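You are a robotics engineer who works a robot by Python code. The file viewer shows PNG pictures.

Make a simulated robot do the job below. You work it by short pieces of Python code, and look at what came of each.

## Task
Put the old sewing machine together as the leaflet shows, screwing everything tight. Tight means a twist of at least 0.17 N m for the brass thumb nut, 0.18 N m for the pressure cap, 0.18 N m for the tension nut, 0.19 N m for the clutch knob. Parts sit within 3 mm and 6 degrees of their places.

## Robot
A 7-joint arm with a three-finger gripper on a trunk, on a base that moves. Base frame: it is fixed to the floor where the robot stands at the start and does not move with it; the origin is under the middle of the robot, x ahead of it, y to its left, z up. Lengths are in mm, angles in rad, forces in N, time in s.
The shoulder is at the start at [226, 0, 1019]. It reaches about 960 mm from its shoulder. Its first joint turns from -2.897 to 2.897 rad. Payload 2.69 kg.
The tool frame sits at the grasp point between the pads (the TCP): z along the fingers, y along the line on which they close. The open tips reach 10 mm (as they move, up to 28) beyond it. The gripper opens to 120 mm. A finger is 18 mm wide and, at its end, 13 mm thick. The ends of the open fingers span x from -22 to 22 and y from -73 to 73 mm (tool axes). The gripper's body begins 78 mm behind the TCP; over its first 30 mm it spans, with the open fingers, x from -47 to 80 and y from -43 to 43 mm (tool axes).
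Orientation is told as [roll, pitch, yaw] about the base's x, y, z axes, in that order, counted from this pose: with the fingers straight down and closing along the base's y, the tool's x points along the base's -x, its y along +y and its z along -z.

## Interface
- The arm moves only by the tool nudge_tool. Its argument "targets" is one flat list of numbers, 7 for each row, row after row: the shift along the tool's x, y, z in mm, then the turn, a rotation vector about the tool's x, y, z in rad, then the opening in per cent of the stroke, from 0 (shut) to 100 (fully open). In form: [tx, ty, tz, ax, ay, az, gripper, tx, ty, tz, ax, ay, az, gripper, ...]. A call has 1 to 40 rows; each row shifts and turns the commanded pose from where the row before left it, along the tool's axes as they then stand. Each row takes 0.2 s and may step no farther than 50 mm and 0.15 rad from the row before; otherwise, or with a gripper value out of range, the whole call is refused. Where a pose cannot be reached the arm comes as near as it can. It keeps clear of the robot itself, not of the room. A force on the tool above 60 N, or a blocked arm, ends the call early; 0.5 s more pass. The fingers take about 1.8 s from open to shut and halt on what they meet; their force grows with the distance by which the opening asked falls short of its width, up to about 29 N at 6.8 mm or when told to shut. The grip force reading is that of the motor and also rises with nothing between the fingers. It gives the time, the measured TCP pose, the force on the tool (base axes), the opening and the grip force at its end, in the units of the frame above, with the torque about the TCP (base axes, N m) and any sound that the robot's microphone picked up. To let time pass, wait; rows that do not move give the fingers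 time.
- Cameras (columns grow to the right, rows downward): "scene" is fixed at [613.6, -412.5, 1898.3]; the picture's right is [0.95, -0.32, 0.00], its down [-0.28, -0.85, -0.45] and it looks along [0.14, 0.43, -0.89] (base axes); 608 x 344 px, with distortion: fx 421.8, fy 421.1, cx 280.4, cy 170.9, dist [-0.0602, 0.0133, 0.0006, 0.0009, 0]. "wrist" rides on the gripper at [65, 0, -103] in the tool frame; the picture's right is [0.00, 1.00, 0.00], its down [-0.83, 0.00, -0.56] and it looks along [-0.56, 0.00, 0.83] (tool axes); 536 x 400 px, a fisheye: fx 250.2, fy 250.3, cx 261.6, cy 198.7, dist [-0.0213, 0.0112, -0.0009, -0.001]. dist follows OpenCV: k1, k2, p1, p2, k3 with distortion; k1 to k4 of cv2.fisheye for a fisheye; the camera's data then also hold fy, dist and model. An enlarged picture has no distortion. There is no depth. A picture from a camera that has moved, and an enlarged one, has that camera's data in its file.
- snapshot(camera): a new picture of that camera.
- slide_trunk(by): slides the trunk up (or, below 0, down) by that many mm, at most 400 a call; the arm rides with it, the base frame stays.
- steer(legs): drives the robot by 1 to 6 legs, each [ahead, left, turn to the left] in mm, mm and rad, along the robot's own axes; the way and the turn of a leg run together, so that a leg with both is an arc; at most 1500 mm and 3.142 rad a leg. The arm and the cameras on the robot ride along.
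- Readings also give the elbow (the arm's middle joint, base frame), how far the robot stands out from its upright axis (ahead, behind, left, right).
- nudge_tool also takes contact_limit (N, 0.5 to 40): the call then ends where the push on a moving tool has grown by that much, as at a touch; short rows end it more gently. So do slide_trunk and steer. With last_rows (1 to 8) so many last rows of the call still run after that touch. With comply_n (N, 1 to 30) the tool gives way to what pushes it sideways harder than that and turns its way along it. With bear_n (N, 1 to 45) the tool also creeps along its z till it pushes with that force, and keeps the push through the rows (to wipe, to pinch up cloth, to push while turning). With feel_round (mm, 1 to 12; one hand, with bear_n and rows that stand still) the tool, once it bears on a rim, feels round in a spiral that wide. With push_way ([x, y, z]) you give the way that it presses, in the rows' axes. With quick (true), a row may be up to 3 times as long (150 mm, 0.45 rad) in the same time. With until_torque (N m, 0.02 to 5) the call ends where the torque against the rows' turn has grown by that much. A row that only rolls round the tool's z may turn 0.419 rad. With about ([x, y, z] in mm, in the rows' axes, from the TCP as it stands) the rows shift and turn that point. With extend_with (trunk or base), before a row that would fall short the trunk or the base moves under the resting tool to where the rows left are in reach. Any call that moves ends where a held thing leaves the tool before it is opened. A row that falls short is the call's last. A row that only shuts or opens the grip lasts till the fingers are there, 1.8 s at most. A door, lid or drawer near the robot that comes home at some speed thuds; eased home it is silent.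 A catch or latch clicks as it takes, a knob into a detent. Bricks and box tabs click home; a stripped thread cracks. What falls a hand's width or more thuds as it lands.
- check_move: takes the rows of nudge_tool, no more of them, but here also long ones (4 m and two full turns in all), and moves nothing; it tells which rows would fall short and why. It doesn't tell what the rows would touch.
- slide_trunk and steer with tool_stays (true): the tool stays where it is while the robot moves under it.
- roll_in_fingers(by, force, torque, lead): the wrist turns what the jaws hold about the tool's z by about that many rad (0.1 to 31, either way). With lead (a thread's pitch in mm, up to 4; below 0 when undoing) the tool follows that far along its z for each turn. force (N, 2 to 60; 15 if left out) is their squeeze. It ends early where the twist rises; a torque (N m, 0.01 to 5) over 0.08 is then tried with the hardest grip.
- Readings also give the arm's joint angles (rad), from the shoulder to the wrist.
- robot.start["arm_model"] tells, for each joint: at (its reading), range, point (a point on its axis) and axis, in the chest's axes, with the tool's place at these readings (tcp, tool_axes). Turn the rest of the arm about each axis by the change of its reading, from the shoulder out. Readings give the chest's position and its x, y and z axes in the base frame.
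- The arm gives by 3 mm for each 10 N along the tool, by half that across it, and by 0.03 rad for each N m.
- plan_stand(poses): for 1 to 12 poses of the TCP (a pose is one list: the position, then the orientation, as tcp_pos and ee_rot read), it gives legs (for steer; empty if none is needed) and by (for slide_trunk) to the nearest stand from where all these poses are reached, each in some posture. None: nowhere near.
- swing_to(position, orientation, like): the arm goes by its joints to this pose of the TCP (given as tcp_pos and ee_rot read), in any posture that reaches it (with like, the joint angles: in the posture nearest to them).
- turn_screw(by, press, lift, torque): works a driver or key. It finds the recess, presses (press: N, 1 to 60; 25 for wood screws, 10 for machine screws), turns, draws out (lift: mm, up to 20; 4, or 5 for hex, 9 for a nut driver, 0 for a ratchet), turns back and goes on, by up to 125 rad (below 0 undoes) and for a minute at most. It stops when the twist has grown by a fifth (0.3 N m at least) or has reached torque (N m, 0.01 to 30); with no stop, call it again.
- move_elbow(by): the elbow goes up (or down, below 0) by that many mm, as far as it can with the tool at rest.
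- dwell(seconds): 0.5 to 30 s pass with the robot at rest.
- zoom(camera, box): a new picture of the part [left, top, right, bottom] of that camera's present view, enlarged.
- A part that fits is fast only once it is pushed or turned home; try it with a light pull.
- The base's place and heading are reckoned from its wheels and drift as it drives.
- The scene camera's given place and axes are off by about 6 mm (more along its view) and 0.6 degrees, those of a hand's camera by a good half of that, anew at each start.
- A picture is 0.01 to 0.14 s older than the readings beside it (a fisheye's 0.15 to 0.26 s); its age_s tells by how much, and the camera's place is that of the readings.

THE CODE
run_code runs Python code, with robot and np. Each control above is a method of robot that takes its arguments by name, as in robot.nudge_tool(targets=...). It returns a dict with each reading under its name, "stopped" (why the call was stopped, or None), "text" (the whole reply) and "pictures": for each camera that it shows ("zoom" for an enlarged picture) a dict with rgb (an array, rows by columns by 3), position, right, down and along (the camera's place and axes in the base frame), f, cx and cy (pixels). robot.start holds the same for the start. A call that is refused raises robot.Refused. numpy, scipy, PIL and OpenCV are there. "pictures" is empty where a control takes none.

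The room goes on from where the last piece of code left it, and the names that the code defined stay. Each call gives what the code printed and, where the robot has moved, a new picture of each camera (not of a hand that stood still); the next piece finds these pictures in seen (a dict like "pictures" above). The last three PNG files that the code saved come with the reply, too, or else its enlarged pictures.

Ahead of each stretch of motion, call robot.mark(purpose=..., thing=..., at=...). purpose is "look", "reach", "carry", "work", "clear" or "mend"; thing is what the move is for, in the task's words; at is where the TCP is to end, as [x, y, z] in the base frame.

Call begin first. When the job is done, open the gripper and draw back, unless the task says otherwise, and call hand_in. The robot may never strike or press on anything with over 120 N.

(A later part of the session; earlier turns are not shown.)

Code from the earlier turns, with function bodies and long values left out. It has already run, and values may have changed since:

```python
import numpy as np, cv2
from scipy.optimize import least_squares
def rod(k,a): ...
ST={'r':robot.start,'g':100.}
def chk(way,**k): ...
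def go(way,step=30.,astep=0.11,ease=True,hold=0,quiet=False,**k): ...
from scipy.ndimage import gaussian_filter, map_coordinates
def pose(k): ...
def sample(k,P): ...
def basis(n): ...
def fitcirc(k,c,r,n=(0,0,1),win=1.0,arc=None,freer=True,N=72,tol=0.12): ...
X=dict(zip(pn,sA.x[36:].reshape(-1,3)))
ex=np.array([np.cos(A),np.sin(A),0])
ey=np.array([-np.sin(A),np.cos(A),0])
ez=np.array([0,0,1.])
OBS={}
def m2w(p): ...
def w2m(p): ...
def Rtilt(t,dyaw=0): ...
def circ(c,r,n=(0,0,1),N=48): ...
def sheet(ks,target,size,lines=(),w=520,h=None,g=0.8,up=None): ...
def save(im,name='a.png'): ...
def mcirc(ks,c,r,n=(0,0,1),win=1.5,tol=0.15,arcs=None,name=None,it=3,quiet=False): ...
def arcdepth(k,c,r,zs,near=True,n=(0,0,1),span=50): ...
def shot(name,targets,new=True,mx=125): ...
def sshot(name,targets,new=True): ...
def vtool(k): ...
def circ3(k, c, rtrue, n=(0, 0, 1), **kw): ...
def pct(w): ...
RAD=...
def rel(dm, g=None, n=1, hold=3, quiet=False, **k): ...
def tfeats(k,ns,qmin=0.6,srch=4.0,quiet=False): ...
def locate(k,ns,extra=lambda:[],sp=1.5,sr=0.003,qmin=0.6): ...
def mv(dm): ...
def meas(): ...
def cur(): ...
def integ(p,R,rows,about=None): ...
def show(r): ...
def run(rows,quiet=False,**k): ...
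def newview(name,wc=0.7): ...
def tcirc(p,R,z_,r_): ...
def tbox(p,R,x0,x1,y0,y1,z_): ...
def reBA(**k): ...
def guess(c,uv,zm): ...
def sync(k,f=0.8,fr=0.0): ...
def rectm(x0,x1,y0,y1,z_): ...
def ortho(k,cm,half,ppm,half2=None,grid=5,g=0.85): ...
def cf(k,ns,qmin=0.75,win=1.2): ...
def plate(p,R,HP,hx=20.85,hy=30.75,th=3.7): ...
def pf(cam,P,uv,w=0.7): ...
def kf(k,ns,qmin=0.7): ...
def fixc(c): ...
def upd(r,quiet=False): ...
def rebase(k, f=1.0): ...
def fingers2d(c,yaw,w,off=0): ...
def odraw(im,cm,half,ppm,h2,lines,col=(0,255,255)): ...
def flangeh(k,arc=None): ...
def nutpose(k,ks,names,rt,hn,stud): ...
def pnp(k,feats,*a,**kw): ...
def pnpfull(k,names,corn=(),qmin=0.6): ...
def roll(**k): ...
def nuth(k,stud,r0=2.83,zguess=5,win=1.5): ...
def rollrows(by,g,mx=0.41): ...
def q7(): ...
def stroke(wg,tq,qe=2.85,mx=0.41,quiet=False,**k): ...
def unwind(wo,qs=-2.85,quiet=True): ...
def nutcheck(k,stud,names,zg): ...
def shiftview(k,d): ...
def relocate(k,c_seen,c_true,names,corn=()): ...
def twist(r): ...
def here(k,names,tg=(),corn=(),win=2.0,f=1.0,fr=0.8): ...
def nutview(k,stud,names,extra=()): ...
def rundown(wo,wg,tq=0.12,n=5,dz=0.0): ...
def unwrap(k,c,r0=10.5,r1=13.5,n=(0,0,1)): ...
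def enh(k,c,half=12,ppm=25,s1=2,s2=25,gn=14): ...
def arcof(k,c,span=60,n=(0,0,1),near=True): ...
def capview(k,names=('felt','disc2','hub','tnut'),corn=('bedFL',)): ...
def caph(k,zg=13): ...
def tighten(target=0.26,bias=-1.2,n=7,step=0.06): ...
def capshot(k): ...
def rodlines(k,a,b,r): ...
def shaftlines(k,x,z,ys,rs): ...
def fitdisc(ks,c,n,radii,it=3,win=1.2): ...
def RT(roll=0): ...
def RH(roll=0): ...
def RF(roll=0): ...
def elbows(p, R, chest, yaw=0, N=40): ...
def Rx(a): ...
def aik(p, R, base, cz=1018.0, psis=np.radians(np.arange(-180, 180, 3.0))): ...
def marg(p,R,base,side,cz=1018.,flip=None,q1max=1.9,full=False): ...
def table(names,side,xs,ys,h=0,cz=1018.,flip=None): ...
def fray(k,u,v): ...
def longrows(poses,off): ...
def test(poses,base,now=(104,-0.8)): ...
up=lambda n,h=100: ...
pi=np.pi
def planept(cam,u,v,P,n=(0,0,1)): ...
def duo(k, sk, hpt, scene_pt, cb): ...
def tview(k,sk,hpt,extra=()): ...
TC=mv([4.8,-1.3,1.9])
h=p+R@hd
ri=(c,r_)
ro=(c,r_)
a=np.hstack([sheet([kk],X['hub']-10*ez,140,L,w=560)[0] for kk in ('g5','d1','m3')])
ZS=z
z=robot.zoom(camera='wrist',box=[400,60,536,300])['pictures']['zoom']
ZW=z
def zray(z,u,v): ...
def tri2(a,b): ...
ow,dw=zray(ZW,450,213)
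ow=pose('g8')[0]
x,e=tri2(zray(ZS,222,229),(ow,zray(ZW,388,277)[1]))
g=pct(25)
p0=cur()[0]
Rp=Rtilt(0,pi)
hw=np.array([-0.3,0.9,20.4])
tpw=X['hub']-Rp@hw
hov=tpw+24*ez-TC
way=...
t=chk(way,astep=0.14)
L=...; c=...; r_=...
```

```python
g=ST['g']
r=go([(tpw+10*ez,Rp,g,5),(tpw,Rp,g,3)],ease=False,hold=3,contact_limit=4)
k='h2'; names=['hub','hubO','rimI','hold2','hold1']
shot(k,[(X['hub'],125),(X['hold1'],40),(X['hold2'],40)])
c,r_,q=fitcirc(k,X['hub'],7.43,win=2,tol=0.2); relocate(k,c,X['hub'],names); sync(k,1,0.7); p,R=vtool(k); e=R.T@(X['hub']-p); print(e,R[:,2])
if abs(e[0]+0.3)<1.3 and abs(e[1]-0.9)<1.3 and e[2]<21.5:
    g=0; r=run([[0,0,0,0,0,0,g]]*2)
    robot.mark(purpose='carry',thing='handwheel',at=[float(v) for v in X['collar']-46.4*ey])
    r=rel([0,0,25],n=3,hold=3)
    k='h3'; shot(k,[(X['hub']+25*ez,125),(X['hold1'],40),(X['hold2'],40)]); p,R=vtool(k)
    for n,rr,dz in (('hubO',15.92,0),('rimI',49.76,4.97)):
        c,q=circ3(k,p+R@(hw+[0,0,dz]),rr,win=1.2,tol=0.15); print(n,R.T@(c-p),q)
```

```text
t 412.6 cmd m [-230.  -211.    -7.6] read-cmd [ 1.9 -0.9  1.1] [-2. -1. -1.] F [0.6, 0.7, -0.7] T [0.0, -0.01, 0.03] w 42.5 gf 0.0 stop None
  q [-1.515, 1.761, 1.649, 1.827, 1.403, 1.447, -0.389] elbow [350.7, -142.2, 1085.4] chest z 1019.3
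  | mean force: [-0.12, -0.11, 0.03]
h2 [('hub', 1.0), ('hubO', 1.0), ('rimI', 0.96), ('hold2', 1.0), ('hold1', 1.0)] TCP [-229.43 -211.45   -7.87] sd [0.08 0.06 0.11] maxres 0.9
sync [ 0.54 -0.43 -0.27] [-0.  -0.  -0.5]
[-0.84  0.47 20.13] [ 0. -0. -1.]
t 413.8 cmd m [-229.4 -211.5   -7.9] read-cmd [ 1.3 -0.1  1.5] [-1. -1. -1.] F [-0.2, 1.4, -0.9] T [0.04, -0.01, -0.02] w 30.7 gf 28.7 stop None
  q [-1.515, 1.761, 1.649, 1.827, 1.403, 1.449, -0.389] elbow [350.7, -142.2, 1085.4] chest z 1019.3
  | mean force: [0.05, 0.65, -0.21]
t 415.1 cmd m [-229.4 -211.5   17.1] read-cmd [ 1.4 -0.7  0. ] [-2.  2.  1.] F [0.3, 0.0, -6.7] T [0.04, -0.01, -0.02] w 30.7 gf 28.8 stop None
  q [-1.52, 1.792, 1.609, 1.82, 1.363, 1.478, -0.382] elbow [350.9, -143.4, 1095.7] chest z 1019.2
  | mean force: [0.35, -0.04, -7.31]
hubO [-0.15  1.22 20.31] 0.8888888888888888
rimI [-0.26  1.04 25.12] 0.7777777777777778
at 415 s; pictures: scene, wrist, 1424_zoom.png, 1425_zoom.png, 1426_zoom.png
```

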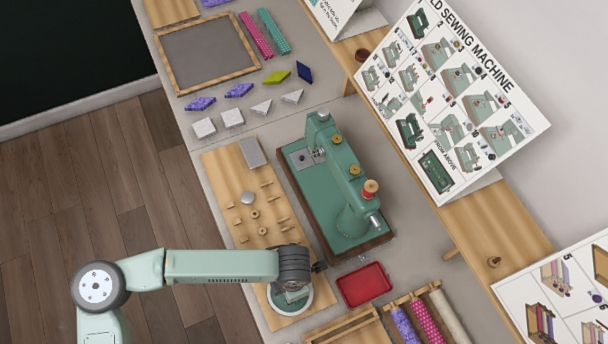

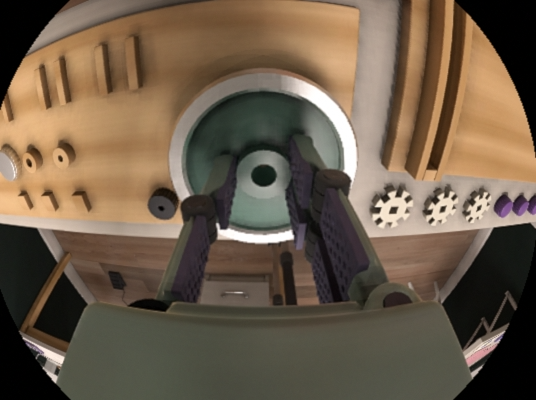

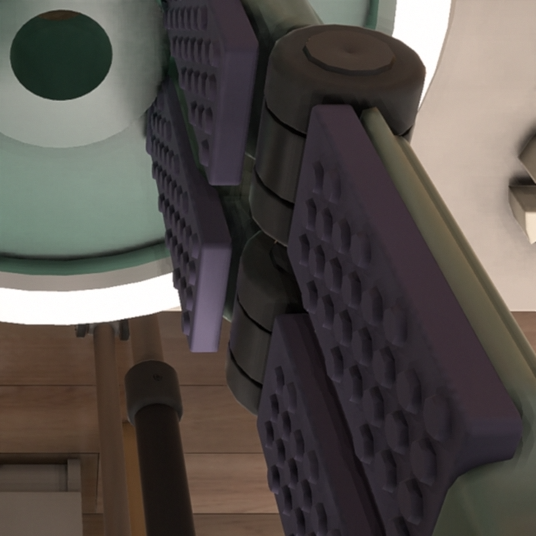

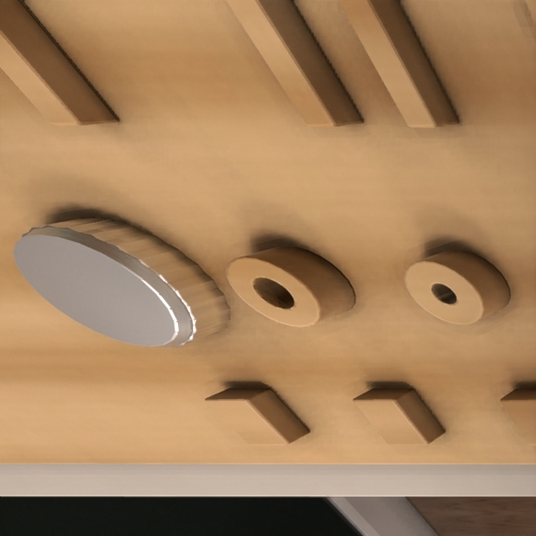

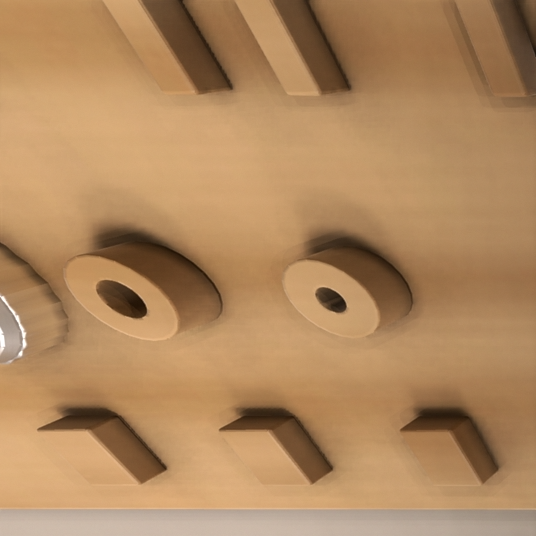

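```python
hw=np.array([-0.2,1.1,20.25]); Rw=lambda t:rod(ex,t)@Rp; Rn=Rw(pi/2); print(np.allclose(Rn,RH(-pi/2)))
tp=X['shaftT']-(26+6)*ey-Rn@hw+mv([0,0,2.0])
way=[(m2w([-205,-240,90]),Rw(0.35),0,26),(m2w([-115,-272,142]),Rw(1.0),0,30),(tp-18*ey,Rn,0,28),(tp,Rn,0,9)]
t=chk(way,astep=0.1)
if 'every row' in t:
    r=go(way,astep=0.1,hold=3)
    k='h4'; p,R=cur(); h=p+R@hw
    shot(k,[(h,130),(X['spool'],70),(X['bedBL'],40),(X['bedFR'],40),(m2w([82.4,-174.8,0]),50),(X['nut2'],50),(X['cap'],50)]); sshot('s52',[h+15*ey,h+mv([0,15,55]),h+mv([50,15,0]),h+mv([-50,15,0]),h+mv([0,15,-55])])
    p,R=vtool(k); h=p+R@hw
    L=[circ(h,15.92,ey),circ(h+5*ey,49.76,ey),circ(h+5*ey,57.8,ey),circ(X['shaftE'],5,ey),circ(X['collar'],18,ey),circ(X['shaftT'],3,ey)]
    save(np.hstack([sheet([k],h,150,L,w=700,up=ez)[0],sheet(['s52'],h+20*ey,160,L,w=700)[0]]),'a.png')
```

```text
True
every row is in reach
t 420.7 cmd m [  -0.7 -246.   155.7] read-cmd [ 2.  -2.3  1.8] [ 0.  4. -3.] F [0.4, -0.3, -6.7] T [-0.24, 0.0, -0.02] w 30.7 gf 28.9 stop None
  q [-0.401, 1.888, 2.374, 1.026, 2.206, 1.941, -0.468] elbow [629.1, -379.8, 1105.8] chest z 1018.5
  | mean force: [0.01, -0.17, -7.44]
at 421 s; pictures: scene, wrist, a.png
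```

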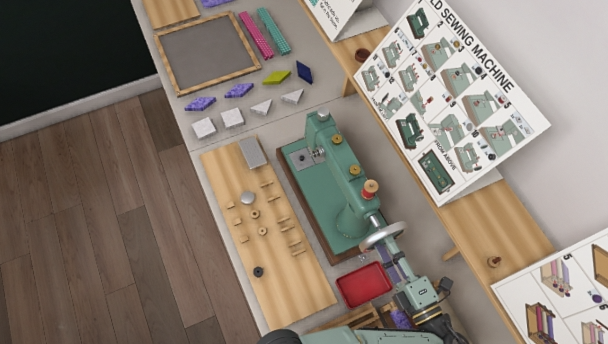

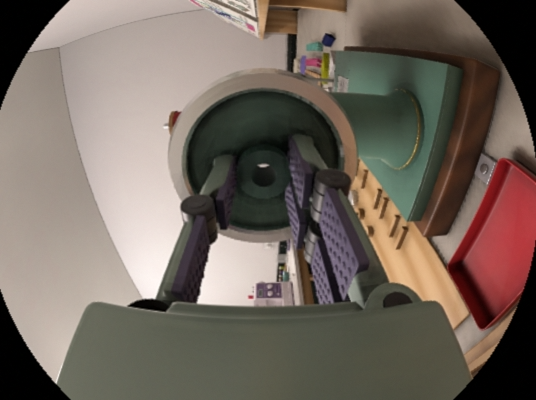

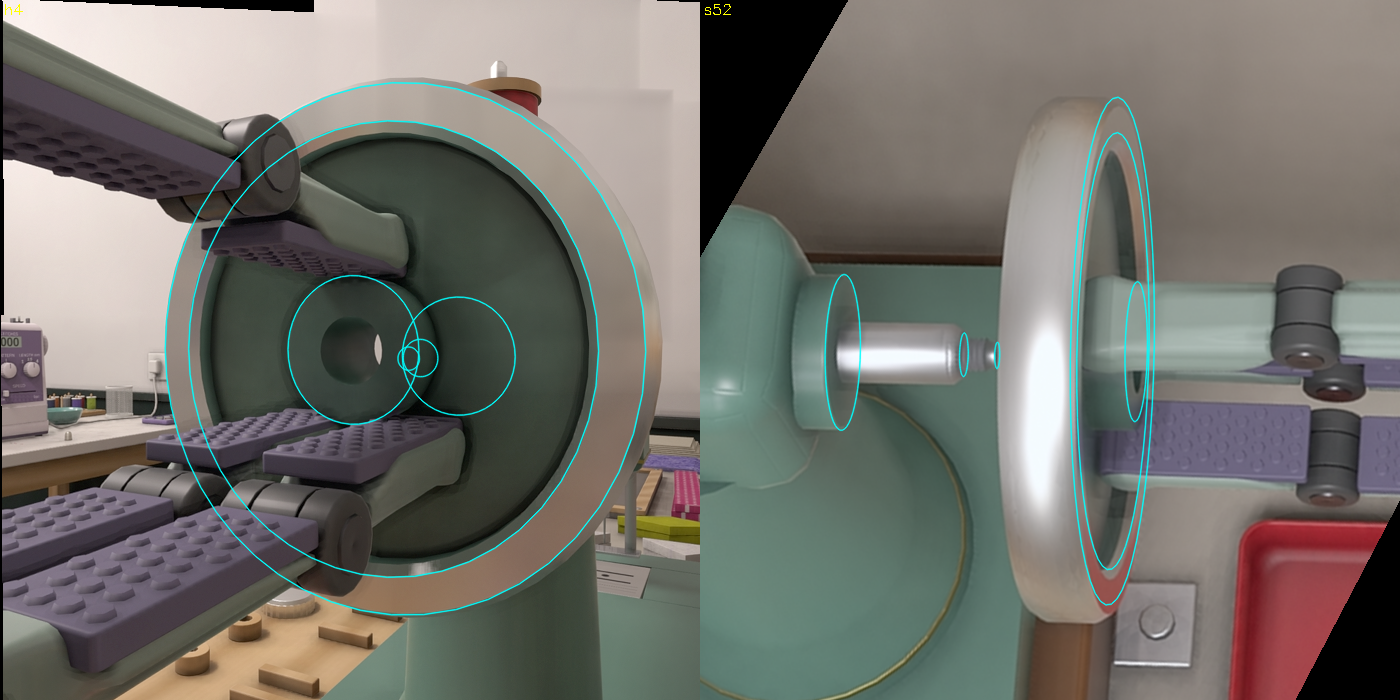

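```python
X['bedBR']=m2w([82.4,-174.8,0])
def cross(P,s=2): return [[P-s*ex,P+s*ex],[P-s*ey,P+s*ey]]
shot('h4',[(X['pinT'],30),(X['hold1'],50),(X['hold2'],50),(X['bedBL'],40)],new=False)
nm=[('pinT',20),('bedFR',24),('bedBR',24),('bedBL',50),('hold2',40),('hold1',40)]
L=sum([cross(X[n]) for n,s in nm],[])+[circ(X['hold2'],3.56),circ(X['hold1'],5.34),circ(X['pinT'],1.5)]
res=[sheet(['h4'],X[n],s,L,w=480,up=ez) for n,s in nm]; cc=[a[1][0] for a in res]
save(np.vstack([np.hstack([a[0] for a in res[:3]]),np.hstack([a[0] for a in res[3:]])]),'b.png')
```

```text
at 421 s; pictures: b.png
```

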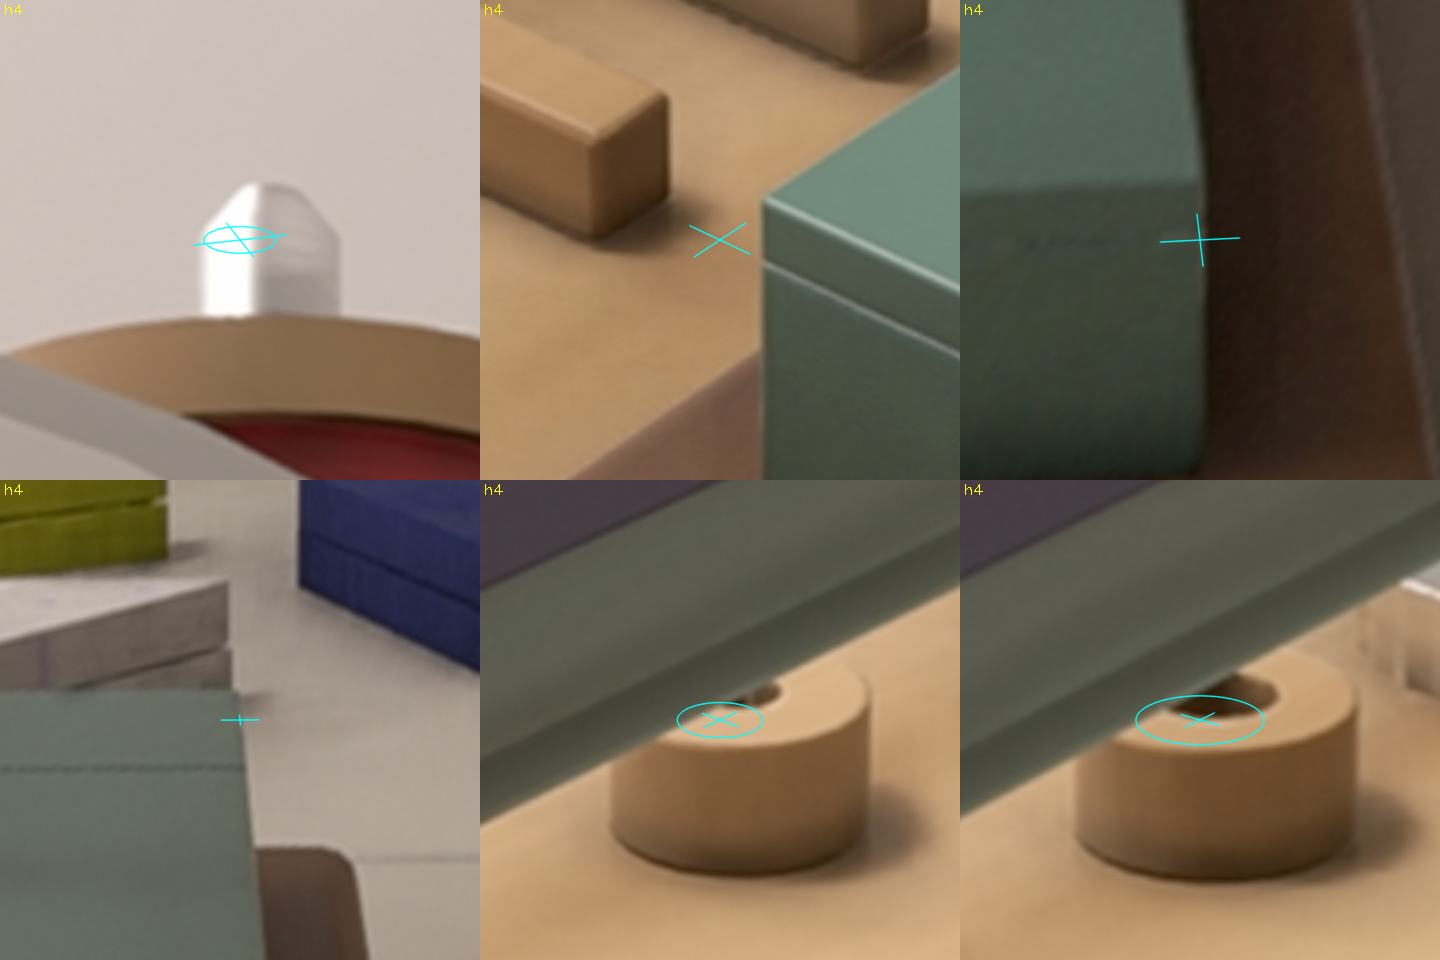

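```python
uv=[(270,196),(284,200),(241,183),(237,211),(259,212),(255,214)]
fe=[pf(c_,X[n],u,w) for c_,(n,s),u,w in zip(cc,nm,uv,(0.6,0.7,0.6,0.6,0.5,0.5))]
s=pnp('h4',fe,5,0.008); p,R=vtool('h4'); print('TCP',w2m(p),'axes',(np.array([[v@R[:,i] for v in (ex,ey,ez)] for i in range(3)])*1000).round(1))
cw,nw,rw=fitdisc(['h4'],p+R@(hw+[0,0,4.97]),-R[:,2],[49.76,57.8],win=0.8); print('one view (scale free)')
def wheelfit(ks,c,n):
    c=np.array(c,float)
    for i in range(3):
        e1,e2,n=basis(n); obs=[]; th=np.linspace(0,2*np.pi,120,endpoint=False); d=np.cos(th)[:,None]*e1+np.sin(th)[:,None]*e2
        for k in ks:
            o=pose(k)[0]
            for r_,dz in ((49.76,0),(15.92,4.97),(7.43,4.97)) if k[0]!='s' else ((49.76,0),(57.8,0)):
                wn=1.2 if i==0 else 0.6; rr=r_+np.arange(-wn-0.3,wn+0.301,0.04); cz=c+dz*n
                im=gaussian_filter(sample(k,cz+d[:,None,:]*rr[None,:,None]),(0.5,2.0,0),mode='nearest'); g_=np.linalg.norm(np.gradient(im,axis=1),axis=2); g_[:,:7]=0; g_[:,-7:]=0
                jj=g_.argmax(1); ok=(jj>7)&(jj<len(rr)-8)&(g_.max(1)>0.15)
                for P in (cz+d*rr[jj][:,None])[ok]: obs.append((o,P-o,r_,dz,0.3 if k[0]=='s' else 1))
        O,D,RR_,DZ,W=[np.array([a[j] for a in obs]) for j in range(5)]
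        def f(x):
            nn=n+x[3]*e1+x[4]*e2; nn=nn/np.linalg.norm(nn); cc=c+x[:3]+DZ[:,None]*nn; t=((cc-O)@nn)/(D@nn)
            return W*(np.linalg.norm(O+D*t[:,None]-cc,axis=1)-RR_)
        s=least_squares(f,np.zeros(5),loss='soft_l1',f_scale=0.15); s=least_squares(f,s.x,loss='cauchy',f_scale=0.12)
        c=c+s.x[:3]; n=n+s.x[3]*e1+s.x[4]*e2; n/=np.linalg.norm(n)
    print('inl %.2f'%np.mean(np.abs(s.fun)<0.2),len(O)); return c+4.97*n,n
hh,nn=wheelfit(['h4'],p+R@(hw+[0,0,4.97]),-R[:,2]); print('hub in hand',R.T@(hh-p),(R.T@nn*1000).round(1),'hub-shaftT',w2m(hh)-w2m(X['shaftT']),'n',[round(1000*nn@v) for v in (ex,ey,ez)])
L=[circ(hh,15.92,nn),circ(hh,7.43,nn),circ(hh-5*nn,49.76,nn),circ(hh-5*nn,57.8,nn),circ(X['shaftE'],5,ey),circ(X['collar'],18,ey),circ(X['shaftT'],3,ey)]+rodlines('s52',X['collar'],X['shaftE'],7)
save(np.hstack([sheet(['h4'],hh,150,L[:4],w=800,up=ez)[0],sheet(['s52'],hh+25*ey,135,L,w=800)[0]]),'a.png')
```

```text
pnp h4 [ 2.42  2.14  1.09  0.21  3.7  -0.81] res [ 2.5  0.3  1.1 -0.5  1.8  0.1 -0.4 -2.2 -1.3 -0.3 -0.5 -0.3 -0.3  0.3  0.1 -1.1 -0.1  0.4]
TCP [  -1.09 -248.6   154.62] axes [[ 1000.     -3.1    -0.8]
 [   -0.8    -1.9 -1000. ]
 [    3.1  1000.     -1.9]]
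Traceback (most recent call last):
  File "code199", line 4, in <module>
    cw,nw,rw=fitdisc(['h4'],p+R@(hw+[0,0,4.97]),-R[:,2],[49.76,57.8],win=0.8); print('one view (scale free)')
             ~~~~~~~^^^^^^^^^^^^^^^^^^^^^^^^^^^^^^^^^^^^^^^^^^^^^^^^^^^^^^^^^
  File "code161", line 20, in fitdisc
    s=least_squares(f,np.zeros(5+len(radii)),loss='soft_l1',f_scale=0.15); s=least_squares(f,s.x,loss='cauchy',f_scale=0.12)
  File "code161", line 18, in f
    nn=n+x[3]*e1+x[4]*e2; nn=nn/np.linalg.norm(nn); cc=c+x[:3]; t=((cc-O)@nn)/(D@nn)
                                                                    ~~^~
ValueError: operands could not be broadcast together with shapes (3,) (0,)
at 421 s; pictures: none, as the robot has not moved
```

```python
def wheelfit(ks,c,n):
    c=np.array(c,float)
    for i in range(3):
        e1,e2,n=basis(n); obs=[]; th=np.linspace(0,2*np.pi,120,endpoint=False); d=np.cos(th)[:,None]*e1+np.sin(th)[:,None]*e2
        for k in ks:
            o=pose(k)[0]
            for r_,dz in ((49.76,0),(15.92,4.97),(7.43,4.97)) if k[0]!='s' else ((49.76,0),(57.8,0)):
                wn=1.0 if i==0 else 0.6; rr=r_+np.arange(-wn-0.3,wn+0.301,0.04); cz=c+dz*n
                im=gaussian_filter(sample(k,cz+d[:,None,:]*rr[None,:,None]),(0.5,2.0,0),mode='nearest'); g_=np.linalg.norm(np.gradient(im,axis=1),axis=2); g_[:,:7]=0; g_[:,-7:]=0
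                jj=g_.argmax(1); ok=(jj>7)&(jj<len(rr)-8)&(g_.max(1)>0.1)
                for P in (cz+d*rr[jj][:,None])[ok]: obs.append((o,P-o,r_,dz,0.3 if k[0]=='s' else 1))
        O,D,RR_,DZ,W=[np.array([a[j] for a in obs]) for j in range(5)]
        def f(x):
            nn=n+x[3]*e1+x[4]*e2; nn=nn/np.linalg.norm(nn); cc=c+x[:3]+DZ[:,None]*nn; t=((cc-O)@nn)/(D@nn)
            return W*(np.linalg.norm(O+D*t[:,None]-cc,axis=1)-RR_)
        s=least_squares(f,np.zeros(5),loss='soft_l1',f_scale=0.15); s=least_squares(f,s.x,loss='cauchy',f_scale=0.12)
        c=c+s.x[:3]; n=n+s.x[3]*e1+s.x[4]*e2; n/=np.linalg.norm(n)
    print('inl %.2f'%np.mean(np.abs(s.fun)<0.2),len(O)); return c+4.97*n,n
hh,nn=wheelfit(['h4'],p+R@(hw+[0,0,4.97]),-R[:,2]); print('hub in hand',R.T@(hh-p),(R.T@nn*1000).round(1),'hub-shaftT',w2m(hh)-w2m(X['shaftT']),'n',[round(1000*nn@v) for v in (ex,ey,ez)])
L=[circ(hh,15.92,nn),circ(hh,7.43,nn),circ(hh-5*nn,49.76,nn),circ(hh-5*nn,57.8,nn),circ(X['shaftE'],5,ey),circ(X['collar'],18,ey),circ(X['shaftT'],3,ey)]+rodlines('s52',X['collar'],X['shaftE'],7)
save(np.hstack([sheet(['h4'],hh,150,L[:4],w=850,up=ez)[0],sheet(['s52'],hh+25*ey,135,L,w=850)[0]]),'a.png')
```

```text
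inl 0.83 345
hub in hand [-0.24  1.27 20.55] [   6.4   14.3 -999.9] hub-shaftT [ -0.37 -34.25   0.71] n [3, -1000, -12]
at 421 s; pictures: a.png
```

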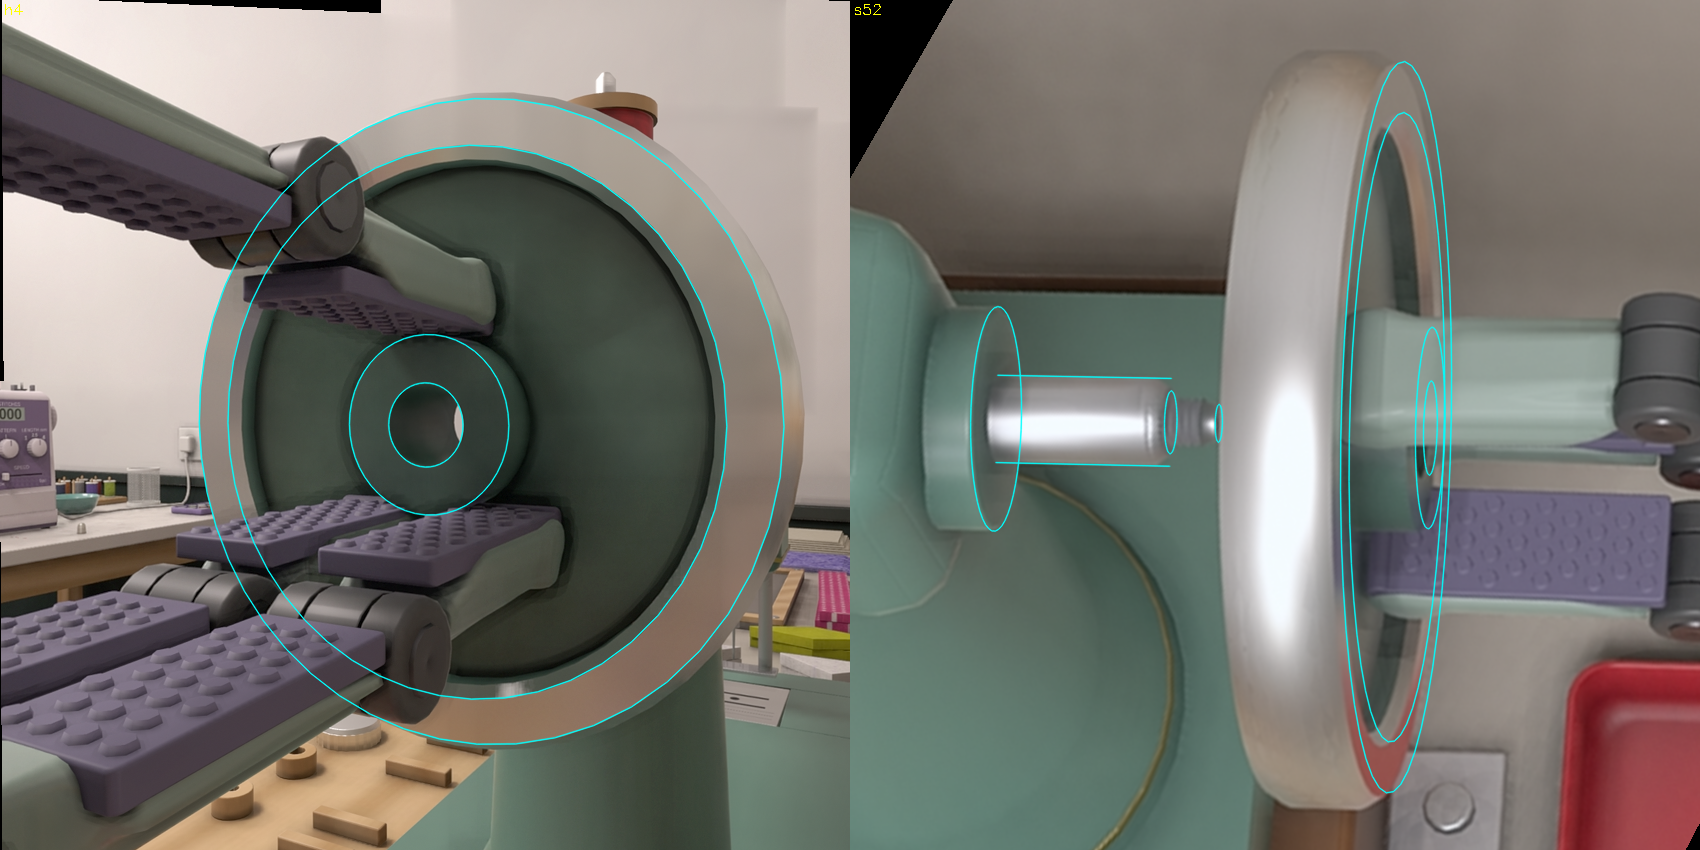

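```python
shiftview('h4',0.8*ey); sync('h4',1,0.5); hw=np.array([-0.24,1.27,20.5])
t1=X['shaftE']+mv([0,-29,-0.45])-Rn@hw; t2=X['collar']+mv([0,-25.0,-0.45])-Rn@hw
r=go([(t1,Rn,0,4.5),(t1+7*ey,Rn,0,2.5),(t2-5*ey,Rn,0,4),(t2,Rn,0,2)],ease=False,hold=3,contact_limit=8); print(r['text'])
def hview(k,sk,P):
    shot(k,[(P,130)]+[(X[n],30) for n in ('bedFR','bedBR','bedBL','pinT','hold1','hold2')]); sshot(sk,[P+10*ey,P+mv([50,10,0]),P+mv([-50,10,0]),P+mv([0,15,50]),P+mv([0,15,-50])])
hn_=X['collar']-26*ey; hview('h5','s53',hn_)
L=[circ(hn_,15.92,ey),circ(hn_+5*ey,49.76,ey),circ(hn_+5*ey,57.8,ey),circ(X['shaftE'],5,ey),circ(X['collar'],18,ey),circ(X['shaftT'],3,ey)]
save(np.hstack([sheet(['h5'],hn_,90,[],w=750,up=ez)[0],sheet(['s53'],hn_+10*ey,130,L,w=750)[0]]),'b.png')
```

```text
sync [-0.39 -1.75 -1.08] [-2.   0.6 -3.1]
t 424.2 cmd m [  -0.7 -203.   153.4] read-cmd [ 1.7 -4.3  3. ] [-2.  1.  1.] F [1.9, -5.1, -7.2] T [-0.29, -0.04, -0.08] w 30.7 gf 29.5 stop None
  q [-0.456, 1.887, 2.388, 1.018, 2.22, 1.878, -0.464] elbow [622.7, -360.5, 1106.0] chest z 1018.5
  | mean force: [1.23, -4.64, -7.14]
time_s: 424.2
tcp_pos: [931.4, -182.8, 974.9]
ee_rot: [-1.572, 0.0, -3.04]
force: [1.9, -5.1, -7.2]
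mean force: [1.23, -4.64, -7.14]
torque: [-0.29, -0.04, -0.08]
gripper_width: 30.7
grasp_force: 29.5
joint angles: [-0.456, 1.887, 2.388, 1.018, 2.22, 1.878, -0.464]
elbow: [622.7, -360.5, 1106.0]
joints allow a turn about the tool's z of: [3.491, -2.618]
trunk travel left (down, up): [-596.0, 17.0]
robot x, y, heading: [72.5, -493.2, -0.002]
stands out: [959.0, 306.0, 341.0, 306.0]
chest position: [197.9, -492.9, 1018.5]
chest axes: [[1.0, 0.0008, -0.0008], [-0.0008, 1.0, 0.0001], [0.0008, -0.0001, 1.0]]
at 424 s; pictures: scene, wrist, b.png
```

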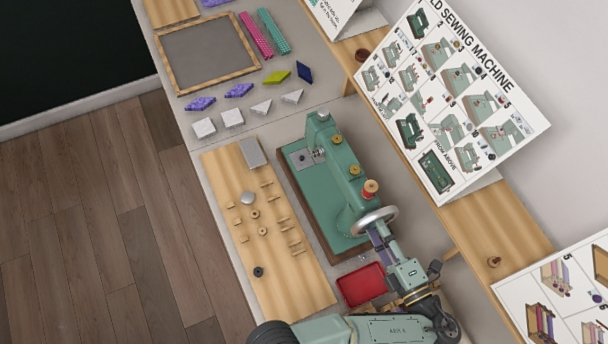

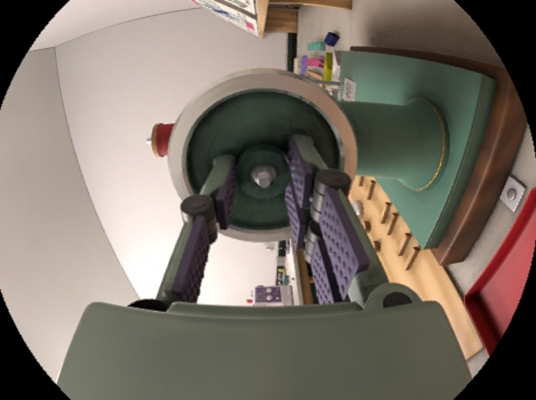

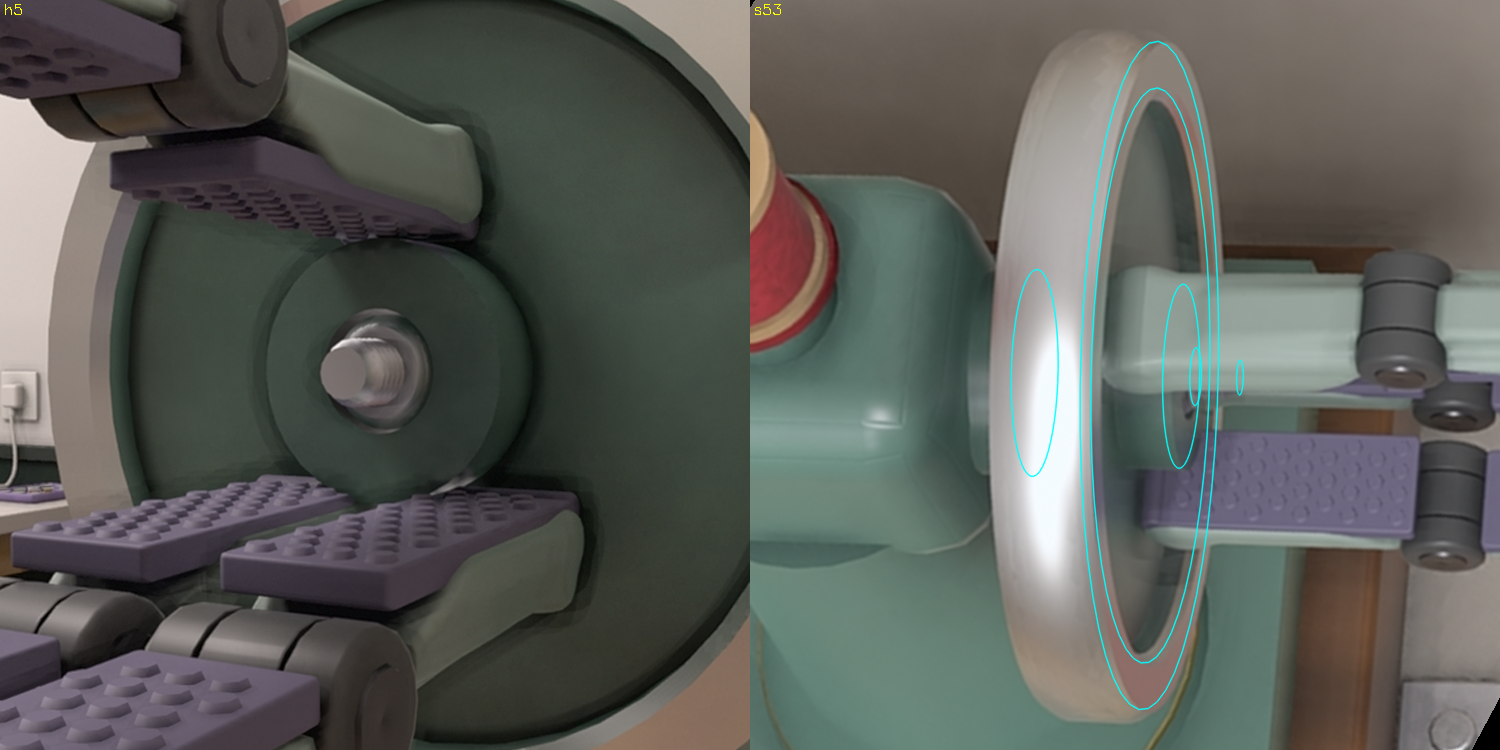

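```python
robot.mark(purpose='work',thing='handwheel',at=[float(v) for v in cur()[0]])
r=rel([0,2.2,0],n=1,hold=3); print([l for l in r['text'].split('\n') if 'hear' in l or 'sound' in l or 'snap' in l])
hview('h6','s54',hn_)
def ptfit(k):
    p,R=vtool(k); hh,nn=wheelfit([k],p+R@(hw+[0,0,4.97]),-R[:,2]); c,r_,q=fitcirc(k,hh-10.3*ey,2.7,-ey,win=1.0); o=pose(k)[0]; d=c-o
    t=np.linalg.lstsq(np.stack([d,-nn],1),hh-o,rcond=None)[0]; print(k,'stub tip r %.2f q %.2f'%(r_,q),'stands out of the hub by %.2f'%t[1])
ptfit('h5'); ptfit('h6')
```

```text
t 425.1 cmd m [  -0.7 -200.8  153.4] read-cmd [ 1.8 -6.2  3.1] [-2.  1.  1.] F [2.1, -8.2, -6.7] T [-0.29, -0.06, 0.0] w 30.7 gf 28.4 stop None
  q [-0.457, 1.887, 2.388, 1.016, 2.222, 1.876, -0.463] elbow [622.7, -360.5, 1106.0] chest z 1018.5
  | mean force: [1.49, -7.98, -6.56]
[]
inl 0.74 332
h5 stub tip r 2.96 q 0.72 stands out of the hub by 8.02
inl 0.77 326
h6 stub tip r 2.97 q 0.72 stands out of the hub by 8.29
at 425 s; pictures: scene, wrist, 1483_zoom.png, 1484_zoom.png, 1485_zoom.png
```

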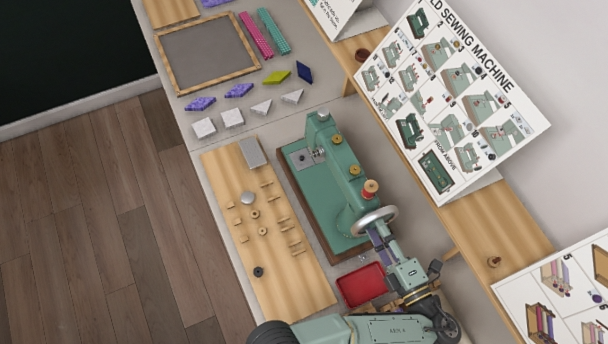

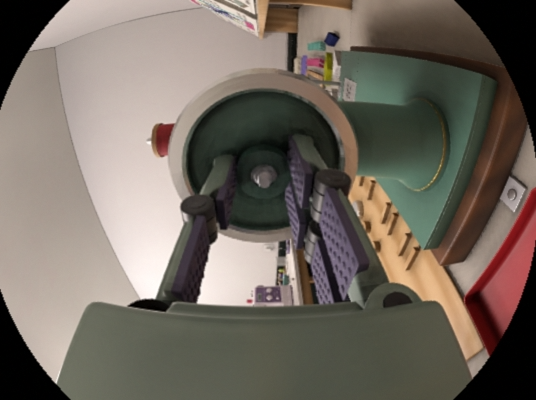

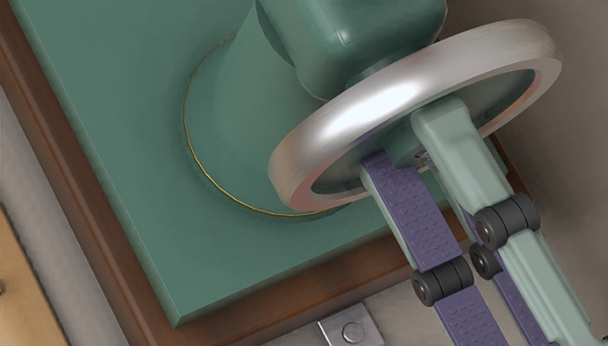

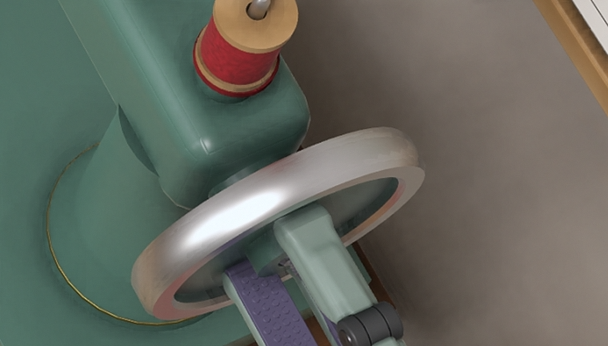

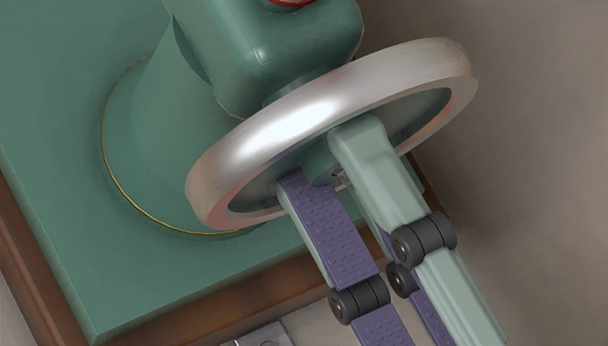

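```python
c,r_=mcirc(['d6','d7','f2','f1'],X['knobT'],18.9,win=0.8,tol=0.15)
for kk in ('f2','d7'): print(kk,arcdepth(kk,c,21.3,(-17,-1)))
cm=np.array([-227,85,-44.]); ims=[]
for kk,yaw in (('e2',270),('e1',235)):
    im=ortho(kk,cm,70,5,70); ims.append(odraw(im,cm,70,5,70,fingers2d(m2w(cm),np.radians(yaw),52)))
L=[circ(c,18.9),circ(m2w([*w2m(c)[:2],-54]),21.5),circ(c-2.5*ez,21.5)]
ims.append(sheet(['f2'],c-5*ez,55,L,w=ims[0].shape[0])[0])
save(np.hstack(ims),'a.png')
```

```text
None m [-226.37   84.85  -40.55] r 18.95 [('d6', np.float64(18.71), np.float64(0.96), np.float64(0.13)), ('d7', np.float64(18.72), np.float64(0.9), np.float64(0.15)), ('f2', np.float64(19.04), np.float64(0.6), np.float64(0.07)), ('f1', np.float64(19.34), np.float64(0.62), np.float64(0.04))]
f2 [(-4.15, 7.1), (-4.95, 4.5), (-13.55, 1.9)]
d7 [(-1.2, 1.6), (-10.9, 1.2), (-10.2, 1.1)]
at 425 s; pictures: none, as the robot has not moved
```

View /workdir/runs/start0/a.png

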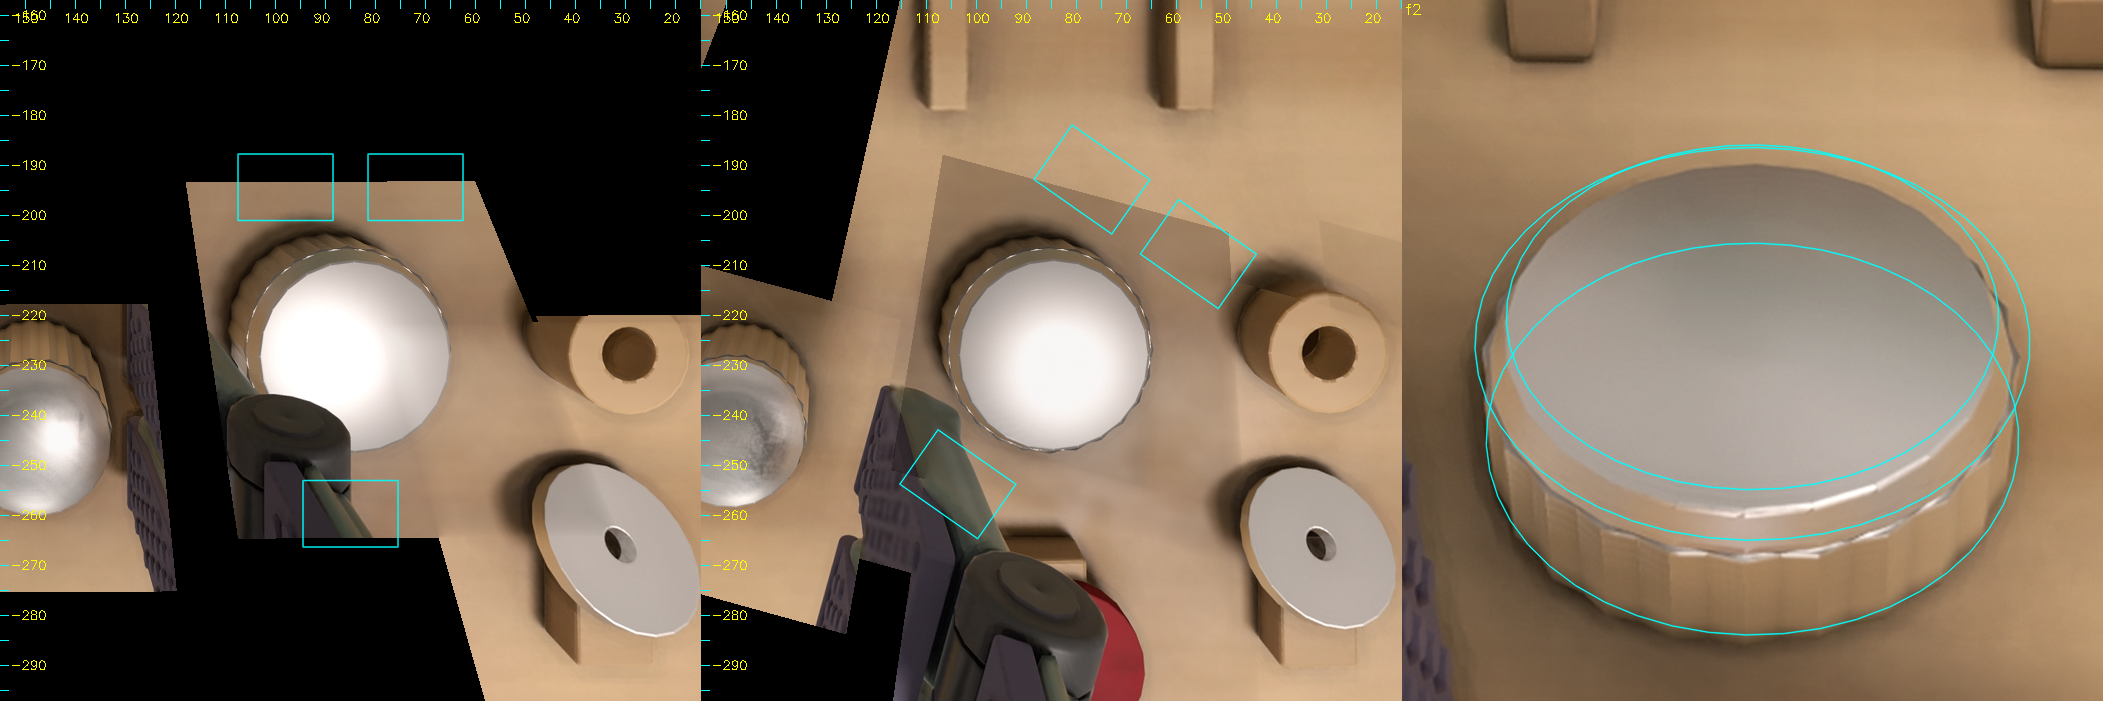

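```python
for key in [key for key in OBS if key[1]=='knobT']: OBS.pop(key)
c,r_=mcirc(['e1','d1','d2','d7','f2','f1'],m2w([-227.2,85,-42.0]),18.7,win=0.6,tol=0.12,name='knobT'); RAD['knobT']=r_
g=pct(42); pb=cur()[0]; Rp=Rtilt(0,1.5*pi); hk=np.array([-0.3,0.9,19.5]); tpk=X['knobT']-Rp@hk; hov=tpk+28*ez
ST['cmd']=(X['collar']-26*ey-cur()[1]@hw+3.2*ey+mv([0,0,0.8]),cur()[1]); print(w2m(pb),w2m(cur()[0]))
R180=Rtilt(0,pi); p0=cur()[0]-2.8*ey
way=[(p0-40*ey,None,g,16),(m2w([-120,-262,150]),rod(ex,1.0)@R180,pct(50),38),(m2w([-215,-140,115]),rod(ex,0.35)@Rtilt(0,1.2*pi),pct(50),40),(hov+mv([0,-25,45]),Rp,pct(50),40),(hov,Rp,pct(50),22)]
t=chk(way,astep=0.14)
```

```text
knobT m [-226.87   85.27  -41.74] r 18.89 [('e1', np.float64(18.44), np.float64(0.94), np.float64(0.29)), ('d1', np.float64(19.07), np.float64(0.96), np.float64(0.72)), ('d2', np.float64(19.09), np.float64(0.94), np.float64(0.74)), ('d7', np.float64(18.94), np.float64(0.89), np.float64(0.16)), ('f2', np.float64(18.9), np.float64(0.88), np.float64(0.69)), ('f1', np.float64(18.89), np.float64(0.86), np.float64(0.67))]
[  -0.66 -200.8   153.42] [  -0.66 -200.8   154.67]
every row is in reach
at 425 s; pictures: scene, wrist
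```

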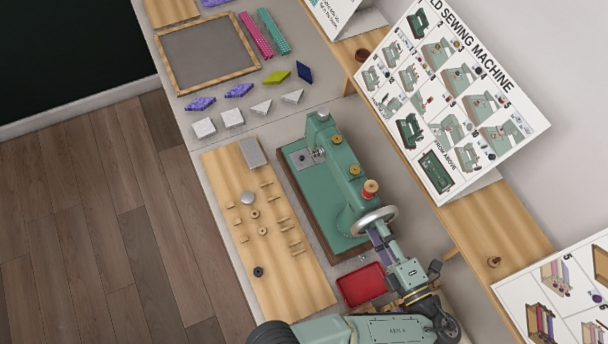

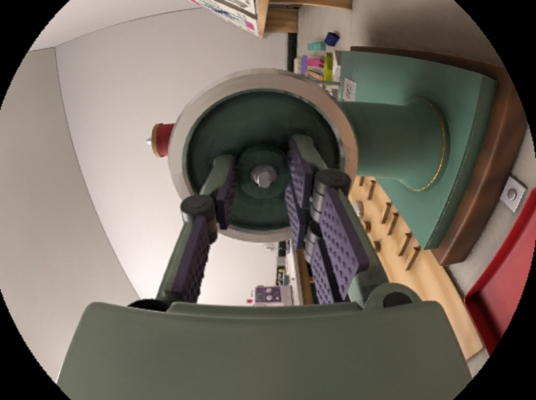

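```python
robot.mark(purpose='clear',thing='handwheel',at=[float(v) for v in p0-40*ey])
r=run([[0,0,-2.8,0,0,0,g],[0,0,0,0,0,0,g]],quiet=True); print(r['gripper_width'],r['force'])
robot.mark(purpose='reach',thing='clutch knob',at=[float(v) for v in tpk])
r=go(way,astep=0.14,hold=3)
k='j1'; names=['hold1','hold2','tnut']
shot(k,[(X['knobT'],65),(X['tnut'],50),(X['hold1'],40),(X['hold2'],40),(X['bedFL'],30),(X['recFL'],30),(X['recFR'],30),(m2w([-160,215,-34]),120)]); sshot('s55',[hn_+10*ey,hn_+mv([50,10,0]),hn_+mv([-50,10,0]),hn_+mv([0,15,50]),hn_+mv([0,15,-50])])
c,r_,q=fitcirc(k,X['hold1'],5.34,win=3,tol=0.2); print(w2m(c),r_,q); relocate(k,c,X['hold1'],names,['bedFL','recFL','recFR'])
c,r_,q=fitcirc(k,X['knobT'],18.9,win=1.5,tol=0.15); print(w2m(c),r_,q)
L=[circ(hn_,15.92,ey),circ(hn_+5*ey,49.76,ey),circ(hn_+5*ey,57.8,ey),circ(X['shaftE'],5,ey),circ(X['shaftT'],3,ey),circ(c,r_),circ(m2w([*w2m(c)[:2],-54]),21)]+[circ(X[n],RAD[n]) for n in names]
save(np.hstack([sheet([k],X['knobT'],100,L,w=750)[0],sheet(['s55'],hn_+5*ey,130,L,w=750)[0]]),'b.png')
```

```text
41.8 [-0.2, -2.0, 1.0]
t 432.0 cmd m [-227.8   85.6    5.8] read-cmd [-0.9  0.8  1.7] [4. 1. 1.] F [1.6, 0.5, 0.6] T [0.0, 0.0, 0.0] w 49.9 gf 0.1 stop None
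  q [-1.382, 1.663, 1.637, 0.785, 1.461, 1.587, -1.068] elbow [396.5, -147.4, 1049.9] chest z 1018.5
  | mean force: [-0.19, 0.07, -0.11]
[-225.02   28.72  -42.62] 5.311350209239616 1.0
j1 [('hold1', 1.0), ('hold2', 1.0), ('tnut', 0.56)] TCP [-230.29   87.61    7.37] sd [0.2  0.27 0.35] maxres 5.1
[-226.93   84.73  -41.74] 18.587729161400745 0.7361111111111112
at 432 s; pictures: scene, wrist, b.png
```

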